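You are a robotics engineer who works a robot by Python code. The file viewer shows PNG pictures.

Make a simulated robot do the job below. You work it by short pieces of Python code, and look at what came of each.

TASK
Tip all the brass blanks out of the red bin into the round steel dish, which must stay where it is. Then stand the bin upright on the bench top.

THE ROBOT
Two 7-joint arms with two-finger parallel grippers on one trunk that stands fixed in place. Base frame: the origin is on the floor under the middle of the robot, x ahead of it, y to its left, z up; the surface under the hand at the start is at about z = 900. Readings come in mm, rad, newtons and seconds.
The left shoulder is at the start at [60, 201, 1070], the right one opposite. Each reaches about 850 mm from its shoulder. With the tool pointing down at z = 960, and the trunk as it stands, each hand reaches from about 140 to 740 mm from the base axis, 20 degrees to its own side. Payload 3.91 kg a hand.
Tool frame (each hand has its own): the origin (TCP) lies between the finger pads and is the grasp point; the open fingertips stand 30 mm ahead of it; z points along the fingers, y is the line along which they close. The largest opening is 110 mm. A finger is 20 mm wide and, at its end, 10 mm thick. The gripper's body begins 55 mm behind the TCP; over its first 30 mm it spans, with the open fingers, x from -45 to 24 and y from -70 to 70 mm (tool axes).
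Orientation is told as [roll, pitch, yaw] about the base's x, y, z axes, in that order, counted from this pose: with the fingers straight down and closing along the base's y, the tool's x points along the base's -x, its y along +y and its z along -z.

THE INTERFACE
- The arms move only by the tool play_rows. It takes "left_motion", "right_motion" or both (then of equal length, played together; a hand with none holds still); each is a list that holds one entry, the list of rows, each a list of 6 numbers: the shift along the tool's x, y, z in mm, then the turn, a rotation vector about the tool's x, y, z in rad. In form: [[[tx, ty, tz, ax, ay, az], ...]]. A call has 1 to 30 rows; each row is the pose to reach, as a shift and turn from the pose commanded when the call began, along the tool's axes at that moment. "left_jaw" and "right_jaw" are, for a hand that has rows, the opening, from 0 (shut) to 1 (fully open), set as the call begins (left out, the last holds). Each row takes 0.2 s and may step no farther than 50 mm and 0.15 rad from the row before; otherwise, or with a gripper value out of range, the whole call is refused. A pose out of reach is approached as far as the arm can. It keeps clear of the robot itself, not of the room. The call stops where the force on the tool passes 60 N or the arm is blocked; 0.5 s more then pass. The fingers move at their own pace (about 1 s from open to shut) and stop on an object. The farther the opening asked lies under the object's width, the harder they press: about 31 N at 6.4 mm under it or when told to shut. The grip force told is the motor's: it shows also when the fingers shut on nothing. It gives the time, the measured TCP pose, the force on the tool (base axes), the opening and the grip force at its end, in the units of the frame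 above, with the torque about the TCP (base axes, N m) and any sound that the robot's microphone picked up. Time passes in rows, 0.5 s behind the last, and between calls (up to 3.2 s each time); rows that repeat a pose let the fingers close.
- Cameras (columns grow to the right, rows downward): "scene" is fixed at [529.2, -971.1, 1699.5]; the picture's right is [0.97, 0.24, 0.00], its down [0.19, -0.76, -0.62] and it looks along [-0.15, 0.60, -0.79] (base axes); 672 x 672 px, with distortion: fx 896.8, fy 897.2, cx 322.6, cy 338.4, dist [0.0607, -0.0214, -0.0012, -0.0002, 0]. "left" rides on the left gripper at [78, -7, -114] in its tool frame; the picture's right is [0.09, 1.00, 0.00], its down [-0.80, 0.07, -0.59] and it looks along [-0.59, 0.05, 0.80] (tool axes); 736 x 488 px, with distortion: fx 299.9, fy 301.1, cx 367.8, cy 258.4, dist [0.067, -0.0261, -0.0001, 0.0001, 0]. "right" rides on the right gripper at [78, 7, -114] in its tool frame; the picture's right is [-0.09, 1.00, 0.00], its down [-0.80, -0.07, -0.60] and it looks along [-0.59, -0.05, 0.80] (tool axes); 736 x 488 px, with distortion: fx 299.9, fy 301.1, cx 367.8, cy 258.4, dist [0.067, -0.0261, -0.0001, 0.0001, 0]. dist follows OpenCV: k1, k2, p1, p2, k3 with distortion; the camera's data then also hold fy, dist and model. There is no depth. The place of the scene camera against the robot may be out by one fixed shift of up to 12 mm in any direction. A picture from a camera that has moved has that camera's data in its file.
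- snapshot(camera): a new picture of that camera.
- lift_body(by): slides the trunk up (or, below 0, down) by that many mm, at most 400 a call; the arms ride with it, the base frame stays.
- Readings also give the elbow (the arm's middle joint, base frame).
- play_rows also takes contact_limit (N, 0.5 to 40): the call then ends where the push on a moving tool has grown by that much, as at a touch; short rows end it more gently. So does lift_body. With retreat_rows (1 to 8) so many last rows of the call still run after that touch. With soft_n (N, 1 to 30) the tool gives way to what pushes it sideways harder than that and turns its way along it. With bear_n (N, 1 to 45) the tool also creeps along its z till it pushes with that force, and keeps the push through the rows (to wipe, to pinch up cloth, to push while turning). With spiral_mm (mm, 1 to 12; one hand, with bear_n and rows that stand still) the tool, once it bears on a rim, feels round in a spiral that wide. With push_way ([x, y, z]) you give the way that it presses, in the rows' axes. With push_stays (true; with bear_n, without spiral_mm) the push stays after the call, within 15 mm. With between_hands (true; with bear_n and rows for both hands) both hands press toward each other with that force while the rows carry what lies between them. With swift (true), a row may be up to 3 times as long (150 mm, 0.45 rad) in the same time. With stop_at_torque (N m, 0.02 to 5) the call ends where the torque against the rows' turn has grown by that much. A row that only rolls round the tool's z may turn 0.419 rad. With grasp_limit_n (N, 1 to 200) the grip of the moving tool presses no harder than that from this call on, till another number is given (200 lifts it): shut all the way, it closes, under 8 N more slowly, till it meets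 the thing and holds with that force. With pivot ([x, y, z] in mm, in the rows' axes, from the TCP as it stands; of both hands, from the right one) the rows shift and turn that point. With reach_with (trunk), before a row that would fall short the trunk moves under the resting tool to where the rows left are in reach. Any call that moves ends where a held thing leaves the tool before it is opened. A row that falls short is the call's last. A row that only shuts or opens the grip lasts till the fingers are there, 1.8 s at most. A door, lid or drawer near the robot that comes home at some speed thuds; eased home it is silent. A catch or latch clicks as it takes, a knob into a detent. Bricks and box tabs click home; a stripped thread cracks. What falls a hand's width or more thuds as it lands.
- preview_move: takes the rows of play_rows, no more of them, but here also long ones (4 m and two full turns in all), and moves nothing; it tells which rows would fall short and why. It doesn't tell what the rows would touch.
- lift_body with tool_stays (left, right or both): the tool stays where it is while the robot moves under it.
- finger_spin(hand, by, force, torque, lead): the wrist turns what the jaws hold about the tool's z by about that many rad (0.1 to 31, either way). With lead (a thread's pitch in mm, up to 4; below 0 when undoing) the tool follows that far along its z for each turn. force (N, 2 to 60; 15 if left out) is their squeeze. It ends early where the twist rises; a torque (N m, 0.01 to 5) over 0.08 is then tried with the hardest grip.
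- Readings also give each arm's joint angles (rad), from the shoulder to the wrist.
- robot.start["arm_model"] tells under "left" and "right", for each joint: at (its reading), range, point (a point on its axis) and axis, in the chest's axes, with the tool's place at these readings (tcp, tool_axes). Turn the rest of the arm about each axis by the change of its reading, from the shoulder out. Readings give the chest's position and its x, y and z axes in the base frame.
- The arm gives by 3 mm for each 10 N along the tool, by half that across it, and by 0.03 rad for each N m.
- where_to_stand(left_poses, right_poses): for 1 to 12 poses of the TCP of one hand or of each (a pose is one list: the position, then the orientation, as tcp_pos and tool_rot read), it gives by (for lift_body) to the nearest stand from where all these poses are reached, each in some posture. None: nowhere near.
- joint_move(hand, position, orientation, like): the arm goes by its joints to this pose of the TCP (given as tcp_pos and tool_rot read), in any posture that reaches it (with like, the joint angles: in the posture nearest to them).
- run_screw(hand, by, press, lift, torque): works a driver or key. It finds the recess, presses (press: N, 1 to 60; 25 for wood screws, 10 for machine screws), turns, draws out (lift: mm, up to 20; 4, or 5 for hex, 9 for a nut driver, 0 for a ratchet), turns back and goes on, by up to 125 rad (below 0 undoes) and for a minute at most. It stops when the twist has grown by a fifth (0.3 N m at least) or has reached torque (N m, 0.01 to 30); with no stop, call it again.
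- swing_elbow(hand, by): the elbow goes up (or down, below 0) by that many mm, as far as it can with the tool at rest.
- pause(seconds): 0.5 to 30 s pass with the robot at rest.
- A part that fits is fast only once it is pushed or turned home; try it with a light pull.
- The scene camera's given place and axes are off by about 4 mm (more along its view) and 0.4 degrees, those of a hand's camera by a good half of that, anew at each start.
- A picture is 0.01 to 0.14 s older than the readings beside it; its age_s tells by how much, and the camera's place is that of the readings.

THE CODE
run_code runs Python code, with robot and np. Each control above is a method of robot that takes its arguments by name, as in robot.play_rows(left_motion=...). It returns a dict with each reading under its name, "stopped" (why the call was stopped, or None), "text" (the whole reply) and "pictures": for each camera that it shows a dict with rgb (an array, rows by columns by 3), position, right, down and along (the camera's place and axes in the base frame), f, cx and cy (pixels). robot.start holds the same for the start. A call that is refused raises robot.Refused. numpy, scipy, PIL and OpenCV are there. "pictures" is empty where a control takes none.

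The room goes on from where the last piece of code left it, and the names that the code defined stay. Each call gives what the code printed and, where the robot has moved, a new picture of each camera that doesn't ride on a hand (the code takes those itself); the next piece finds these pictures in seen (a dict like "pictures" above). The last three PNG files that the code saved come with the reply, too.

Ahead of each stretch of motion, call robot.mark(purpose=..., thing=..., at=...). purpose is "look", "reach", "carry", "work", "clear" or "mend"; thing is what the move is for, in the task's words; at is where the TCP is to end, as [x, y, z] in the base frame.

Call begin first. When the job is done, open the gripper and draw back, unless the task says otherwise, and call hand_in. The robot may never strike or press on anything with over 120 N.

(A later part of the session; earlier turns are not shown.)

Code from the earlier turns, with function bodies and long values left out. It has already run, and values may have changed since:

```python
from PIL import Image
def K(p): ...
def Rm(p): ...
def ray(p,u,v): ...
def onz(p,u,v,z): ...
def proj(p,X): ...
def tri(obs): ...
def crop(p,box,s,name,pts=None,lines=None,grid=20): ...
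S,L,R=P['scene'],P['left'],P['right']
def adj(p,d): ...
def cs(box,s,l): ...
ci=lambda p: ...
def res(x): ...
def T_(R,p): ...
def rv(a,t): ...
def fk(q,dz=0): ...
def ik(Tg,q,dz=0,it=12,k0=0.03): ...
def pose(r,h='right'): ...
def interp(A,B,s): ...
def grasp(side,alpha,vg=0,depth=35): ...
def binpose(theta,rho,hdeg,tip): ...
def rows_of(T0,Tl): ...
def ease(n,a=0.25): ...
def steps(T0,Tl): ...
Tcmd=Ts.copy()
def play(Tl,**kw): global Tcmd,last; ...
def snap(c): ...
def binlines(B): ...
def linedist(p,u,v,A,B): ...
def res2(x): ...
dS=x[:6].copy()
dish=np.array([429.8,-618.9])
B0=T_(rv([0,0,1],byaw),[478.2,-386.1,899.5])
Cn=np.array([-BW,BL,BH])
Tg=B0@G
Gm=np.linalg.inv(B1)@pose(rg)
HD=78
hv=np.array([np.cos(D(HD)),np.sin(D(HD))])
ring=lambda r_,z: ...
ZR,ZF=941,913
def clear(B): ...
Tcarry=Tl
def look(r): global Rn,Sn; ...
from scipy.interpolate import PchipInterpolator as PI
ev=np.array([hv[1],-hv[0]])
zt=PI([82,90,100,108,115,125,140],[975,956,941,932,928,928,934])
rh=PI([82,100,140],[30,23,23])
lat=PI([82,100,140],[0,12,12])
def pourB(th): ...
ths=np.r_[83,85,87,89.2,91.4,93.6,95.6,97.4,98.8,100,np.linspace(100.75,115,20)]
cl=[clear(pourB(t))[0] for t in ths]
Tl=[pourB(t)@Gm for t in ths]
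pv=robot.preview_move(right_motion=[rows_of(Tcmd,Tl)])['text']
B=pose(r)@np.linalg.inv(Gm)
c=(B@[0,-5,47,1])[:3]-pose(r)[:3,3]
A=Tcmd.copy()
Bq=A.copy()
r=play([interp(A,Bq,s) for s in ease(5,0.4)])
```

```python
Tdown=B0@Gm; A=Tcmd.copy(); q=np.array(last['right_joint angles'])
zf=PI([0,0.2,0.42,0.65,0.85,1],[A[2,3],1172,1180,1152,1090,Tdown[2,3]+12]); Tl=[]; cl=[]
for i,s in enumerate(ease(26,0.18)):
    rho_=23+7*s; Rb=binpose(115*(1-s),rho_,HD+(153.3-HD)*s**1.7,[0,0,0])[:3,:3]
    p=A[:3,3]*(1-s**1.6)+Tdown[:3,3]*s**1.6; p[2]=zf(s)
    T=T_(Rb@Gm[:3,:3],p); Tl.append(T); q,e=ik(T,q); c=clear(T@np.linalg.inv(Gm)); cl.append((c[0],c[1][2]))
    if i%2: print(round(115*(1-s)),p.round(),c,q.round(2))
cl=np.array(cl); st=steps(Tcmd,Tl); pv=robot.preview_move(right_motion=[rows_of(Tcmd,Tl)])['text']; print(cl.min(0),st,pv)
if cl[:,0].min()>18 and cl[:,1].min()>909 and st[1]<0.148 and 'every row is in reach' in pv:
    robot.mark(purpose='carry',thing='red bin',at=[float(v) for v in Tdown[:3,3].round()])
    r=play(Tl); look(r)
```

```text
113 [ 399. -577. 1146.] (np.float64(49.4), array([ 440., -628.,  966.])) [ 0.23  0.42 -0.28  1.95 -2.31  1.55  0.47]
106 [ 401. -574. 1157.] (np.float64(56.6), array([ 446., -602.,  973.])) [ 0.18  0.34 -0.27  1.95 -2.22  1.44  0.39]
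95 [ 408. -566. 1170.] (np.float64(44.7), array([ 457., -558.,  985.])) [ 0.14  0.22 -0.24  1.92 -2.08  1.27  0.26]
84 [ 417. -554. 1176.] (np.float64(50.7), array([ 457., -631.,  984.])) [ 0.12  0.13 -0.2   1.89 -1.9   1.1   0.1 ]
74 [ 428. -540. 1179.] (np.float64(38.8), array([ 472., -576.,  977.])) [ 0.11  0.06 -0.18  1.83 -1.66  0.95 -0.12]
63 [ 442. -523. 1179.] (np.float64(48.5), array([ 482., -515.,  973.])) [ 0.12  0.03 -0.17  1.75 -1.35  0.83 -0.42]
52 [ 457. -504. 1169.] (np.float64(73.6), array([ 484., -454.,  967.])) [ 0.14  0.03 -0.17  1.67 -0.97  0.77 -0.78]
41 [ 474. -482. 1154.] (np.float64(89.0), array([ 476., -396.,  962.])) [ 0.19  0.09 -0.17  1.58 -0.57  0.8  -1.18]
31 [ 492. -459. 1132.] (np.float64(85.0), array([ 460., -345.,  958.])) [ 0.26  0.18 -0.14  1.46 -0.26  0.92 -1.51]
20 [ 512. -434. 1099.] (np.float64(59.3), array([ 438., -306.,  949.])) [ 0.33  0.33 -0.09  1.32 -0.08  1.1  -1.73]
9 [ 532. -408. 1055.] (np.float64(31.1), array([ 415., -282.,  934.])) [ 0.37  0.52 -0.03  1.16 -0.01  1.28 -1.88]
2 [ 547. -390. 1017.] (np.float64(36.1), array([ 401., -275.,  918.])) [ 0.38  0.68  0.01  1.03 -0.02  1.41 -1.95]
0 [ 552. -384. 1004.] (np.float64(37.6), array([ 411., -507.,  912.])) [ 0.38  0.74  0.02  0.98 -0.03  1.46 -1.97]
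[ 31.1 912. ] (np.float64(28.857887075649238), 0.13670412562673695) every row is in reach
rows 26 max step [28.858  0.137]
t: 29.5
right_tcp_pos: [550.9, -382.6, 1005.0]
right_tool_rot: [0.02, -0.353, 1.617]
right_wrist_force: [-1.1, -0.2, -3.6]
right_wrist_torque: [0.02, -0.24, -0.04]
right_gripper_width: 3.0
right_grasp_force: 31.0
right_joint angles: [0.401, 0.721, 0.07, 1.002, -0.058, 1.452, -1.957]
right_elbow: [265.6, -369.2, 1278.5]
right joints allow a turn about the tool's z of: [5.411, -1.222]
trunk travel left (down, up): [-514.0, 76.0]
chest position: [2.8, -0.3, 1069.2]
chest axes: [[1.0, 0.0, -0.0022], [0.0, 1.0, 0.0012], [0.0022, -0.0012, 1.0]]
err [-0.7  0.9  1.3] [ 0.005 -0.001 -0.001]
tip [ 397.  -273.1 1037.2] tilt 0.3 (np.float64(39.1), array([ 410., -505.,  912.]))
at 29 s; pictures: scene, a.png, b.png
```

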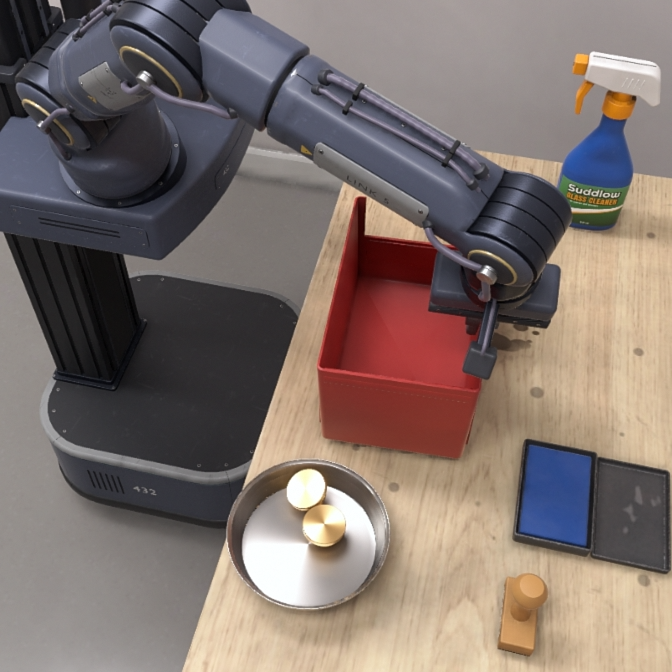

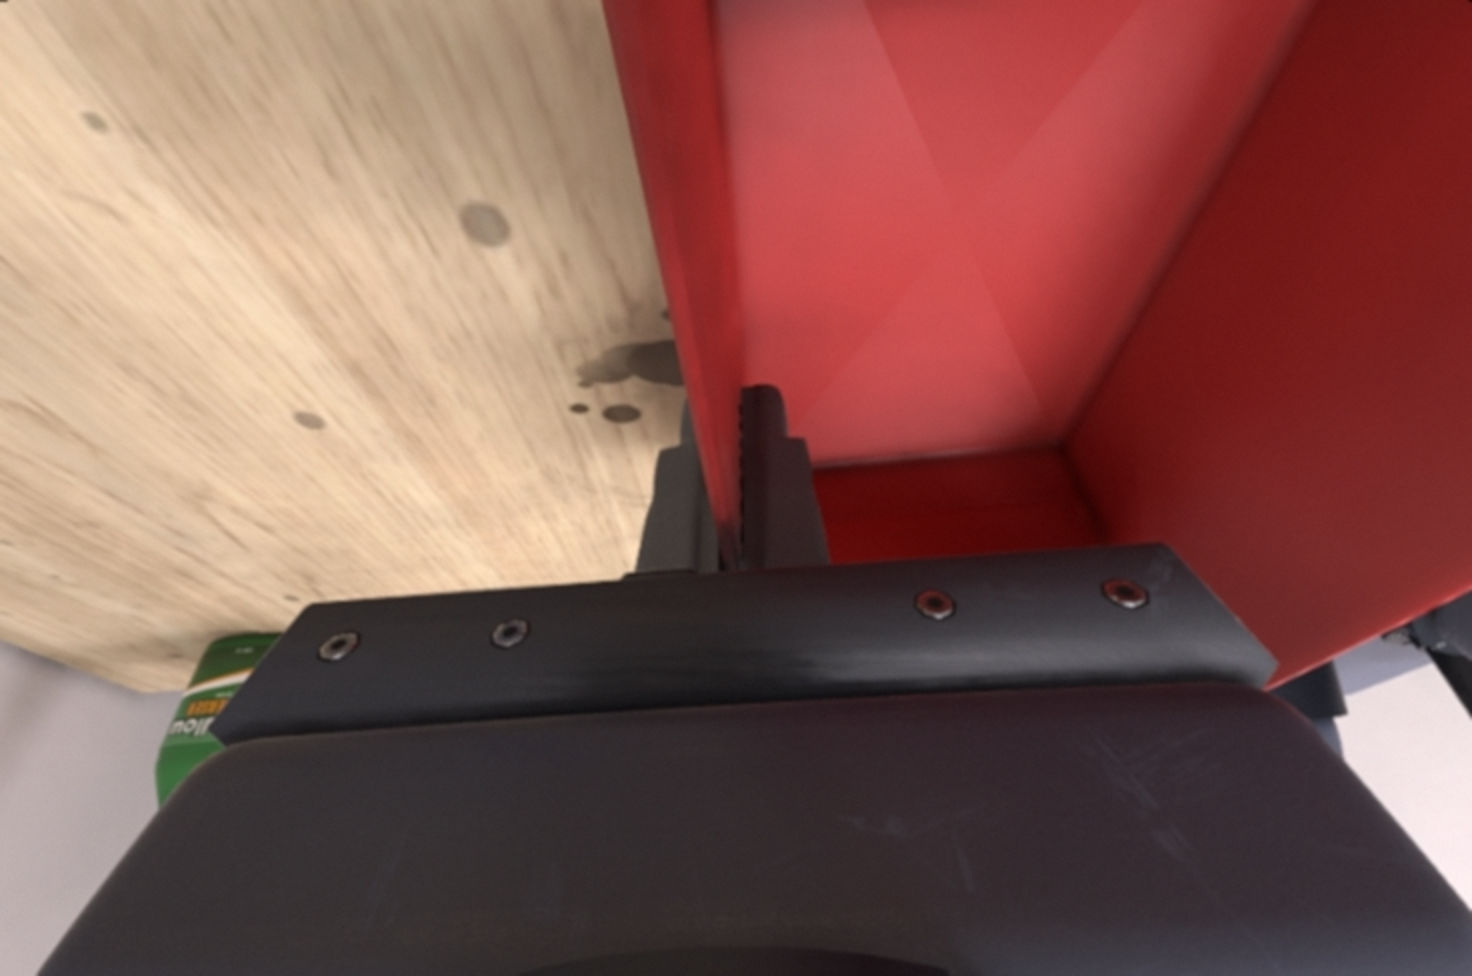

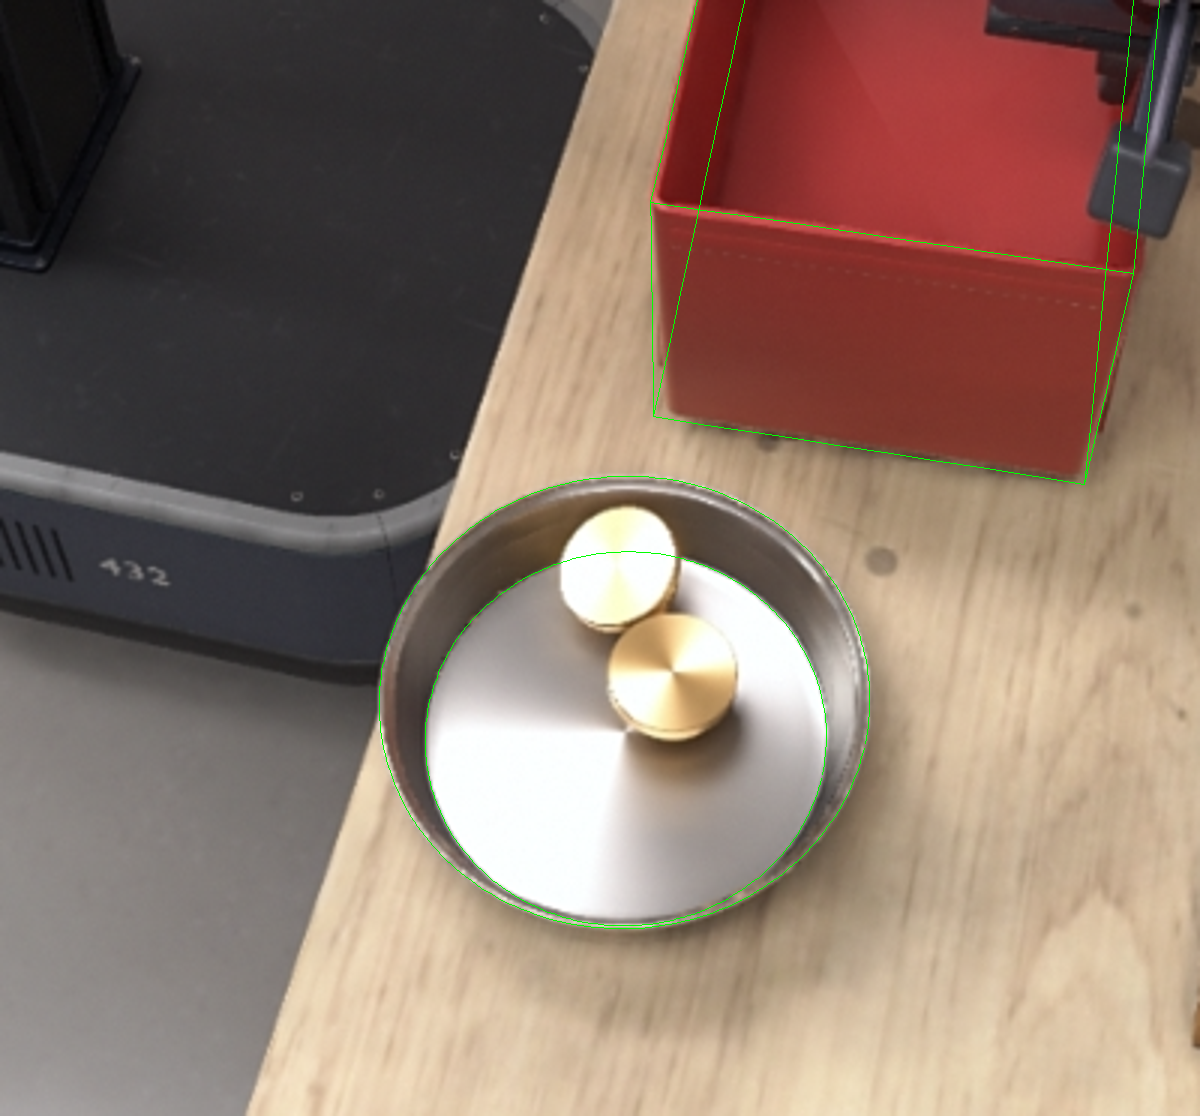

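```python
A=Tcmd.copy(); Tl=[]
for dz in (3,7,10,12,13.5,15,16):
    T=A.copy(); T[2,3]-=dz; Tl.append(T)
r=play(Tl,contact_limit=4)
```

```text
rows 7 max step [4. 0.]
t: 31.5
right_tcp_pos: [550.9, -381.8, 992.8]
right_tool_rot: [0.028, -0.352, 1.616]
right_wrist_force: [0.3, -0.3, -2.3]
right_wrist_torque: [-0.1, -0.12, 0.04]
right_gripper_width: 3.0
right_grasp_force: 30.8
right_joint angles: [0.407, 0.733, 0.068, 1.018, -0.061, 1.428, -1.96]
right_elbow: [267.1, -375.1, 1275.0]
right joints allow a turn about the tool's z of: [5.411, -1.222]
trunk travel left (down, up): [-514.0, 76.0]
chest position: [2.7, -0.3, 1069.2]
chest axes: [[1.0, 0.0, -0.002], [0.0, 1.0, 0.0011], [0.002, -0.0011, 1.0]]
stopped in row 7 (right hand): the force on the tool changed by as much as was asked; the commanded pose now lies on the row's line, as far along as the tool got
err [-0.7  1.7  5.1] [0.004 0.007 0.   ]
at 31 s; pictures: scene
```

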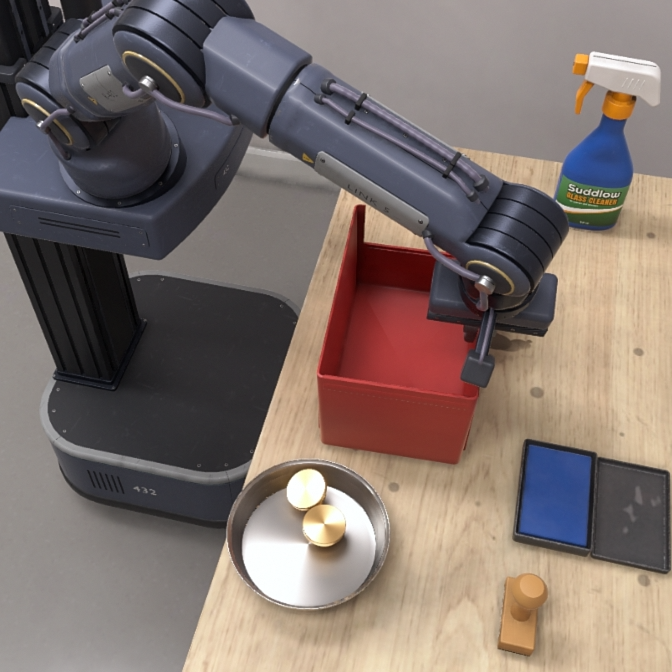

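```python
A=Tcmd.copy(); p0=A[:3,3]; p1=p0-A[:3,2]*150; p2=np.array([490,-425,1200.])
robot.mark(purpose='clear',thing='red bin',at=[float(v) for v in p2])
r=play([A.copy()],right_jaw=0.45)
if r['right_gripper_width']>40:
    Tl=[T_(A[:3,:3],(1-s)**2*p0+2*s*(1-s)*p1+s*s*p2) for s in ease(10)]
    r=play(Tl,right_jaw=1.0)
Rn=snap('right'); crop(Rn,(0,0,736,488),2,'a.png',grid=0)
Sn=snap('scene'); Image.fromarray(np.hstack([S['rgb'],Sn['rgb']])).save('b.png')
Ln=snap('left'); crop(Ln,(0,40,370,300),3,'c.png',grid=0)
```

```text
rows 1 max step [0. 0.]
t: 32.6
right_tcp_pos: [550.6, -380.9, 991.4]
right_tool_rot: [0.021, -0.352, 1.617]
right_wrist_force: [-0.1, 0.0, -0.2]
right_mean force: [-0.02, 0.05, -0.39]
right_wrist_torque: [-0.03, 0.05, 0.04]
right_gripper_width: 49.5
right_grasp_force: 0.0
right_joint angles: [0.408, 0.733, 0.07, 1.023, -0.059, 1.422, -1.962]
right_elbow: [269.2, -371.3, 1275.7]
right joints allow a turn about the tool's z of: [5.411, -1.222]
trunk travel left (down, up): [-514.0, 76.0]
chest position: [2.6, -0.2, 1069.2]
chest axes: [[1.0, 0.0, -0.002], [0.0, 1.0, 0.001], [0.002, -0.001, 1.0]]
err [-0.3  0.9 -1.4] [ 0.    -0.007 -0.001]
rows 10 max step [34.136  0.   ]
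t: 34.9
right_tcp_pos: [489.2, -424.9, 1198.5]
right_tool_rot: [0.02, -0.349, 1.618]
right_wrist_force: [0.9, -0.7, 0.1]
right_wrist_torque: [0.03, 0.0, 0.01]
right_gripper_width: 110.0
right_grasp_force: 0.0
right_joint angles: [0.396, 0.536, 0.084, 0.67, -0.063, 1.969, -1.963]
right_elbow: [219.6, -366.8, 1321.3]
right joints allow a turn about the tool's z of: [5.236, -1.047]
trunk travel left (down, up): [-514.0, 76.0]
chest position: [2.4, -0.2, 1069.2]
chest axes: [[1.0, 0.0, -0.0017], [0.0, 1.0, 0.001], [0.0017, -0.001, 1.0]]
err [-0.8  0.1 -1.5] [-0.003 -0.008 -0.001]
at 35 s; pictures: scene, a.png, b.png, c.png
```

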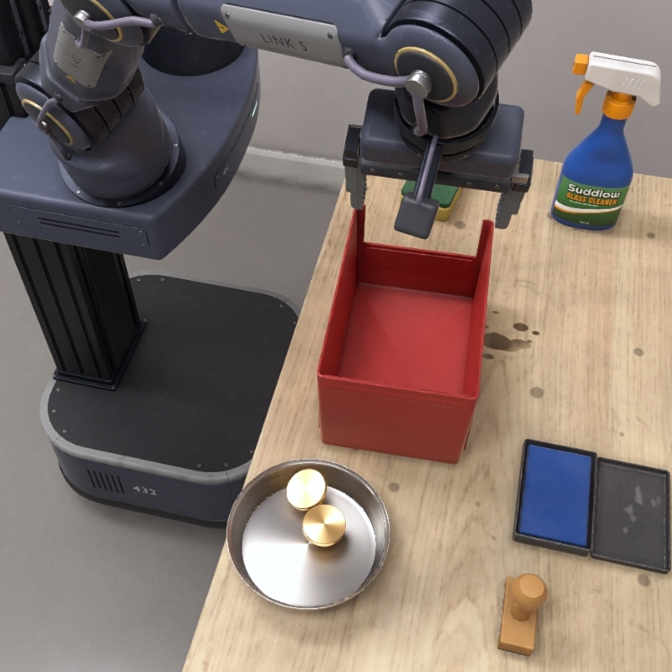

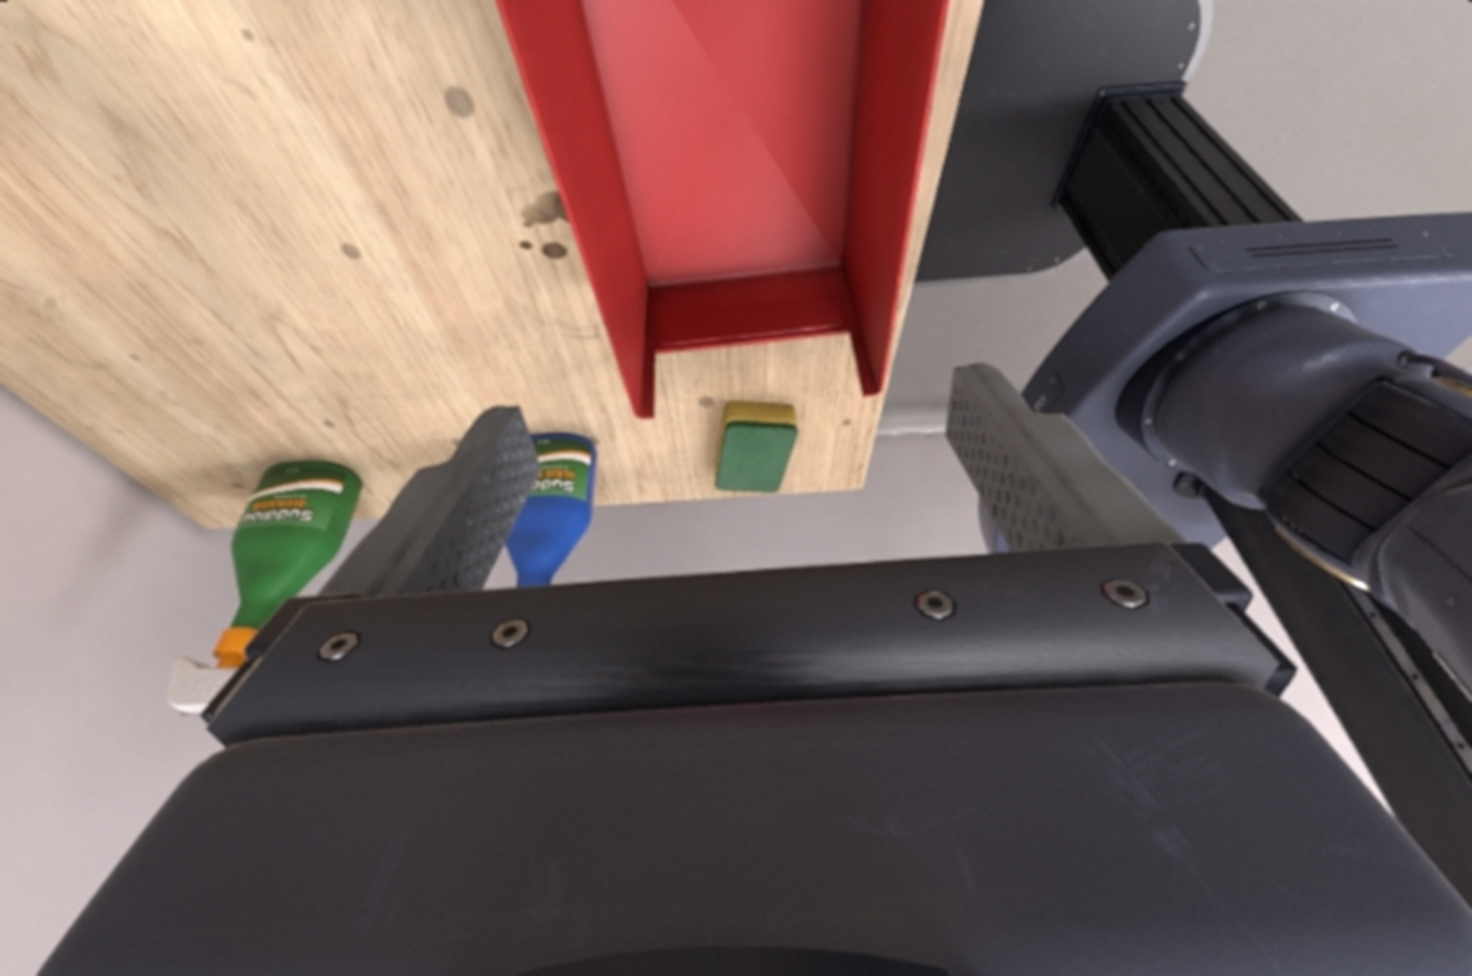

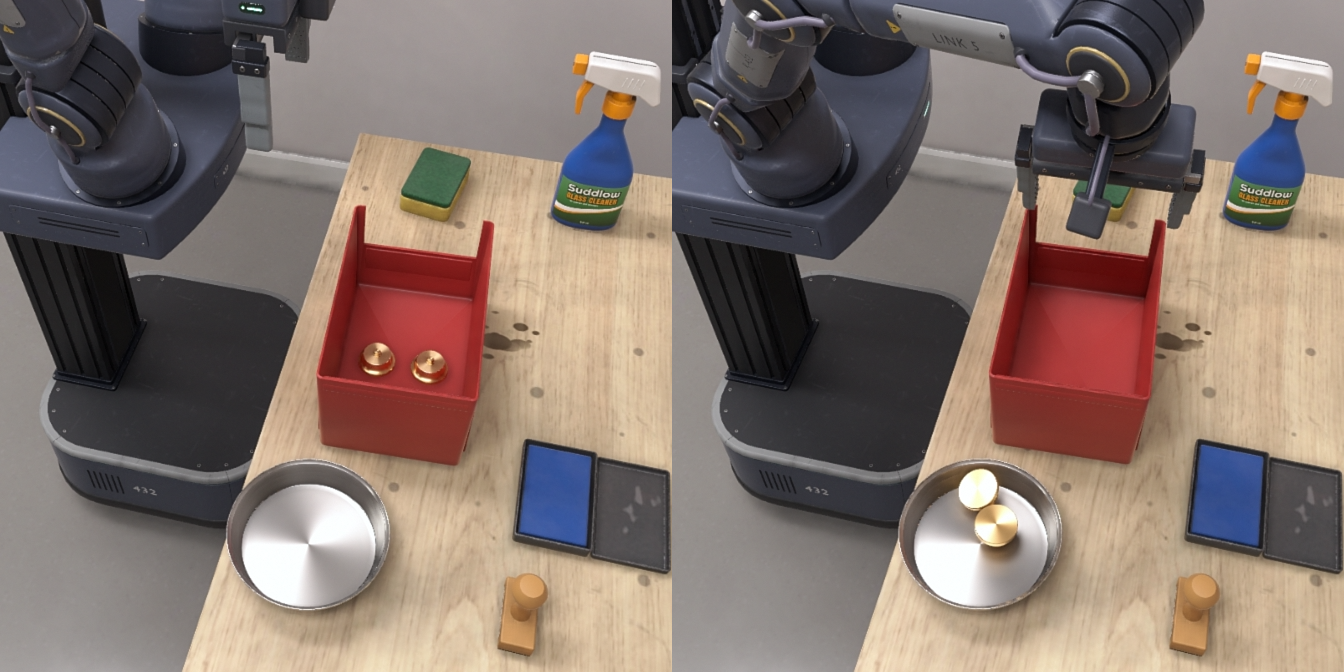

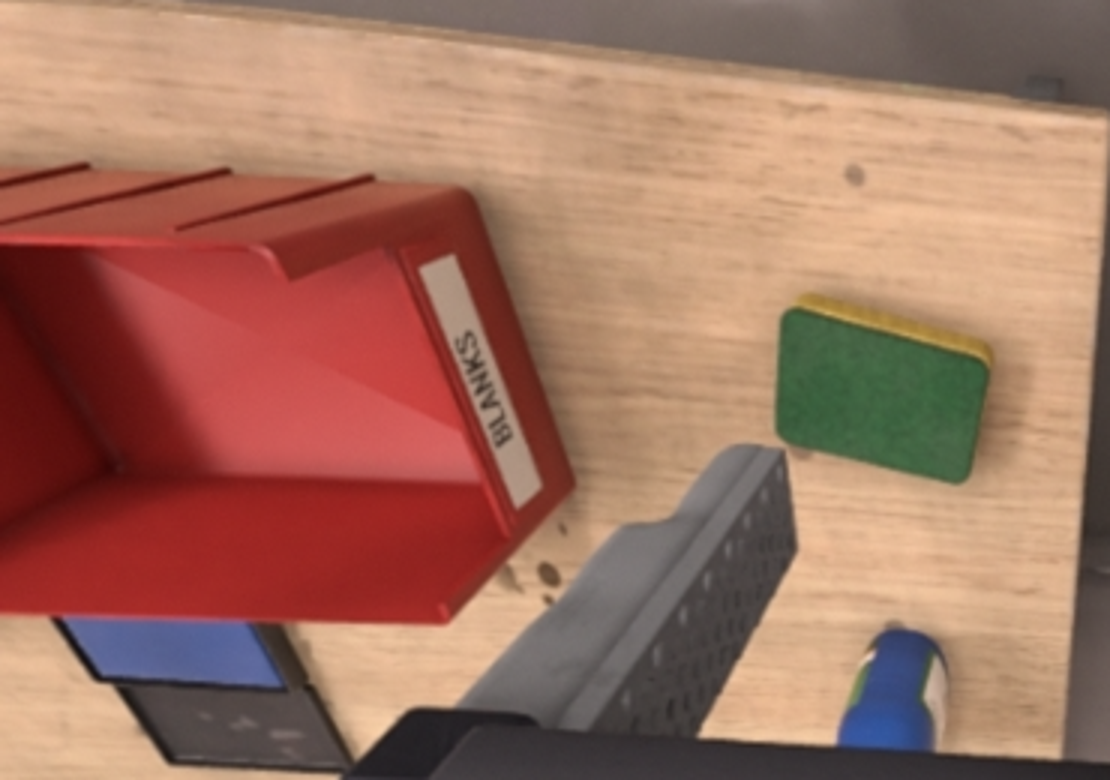

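Request:
hand_in()

```text
Handed in.
```

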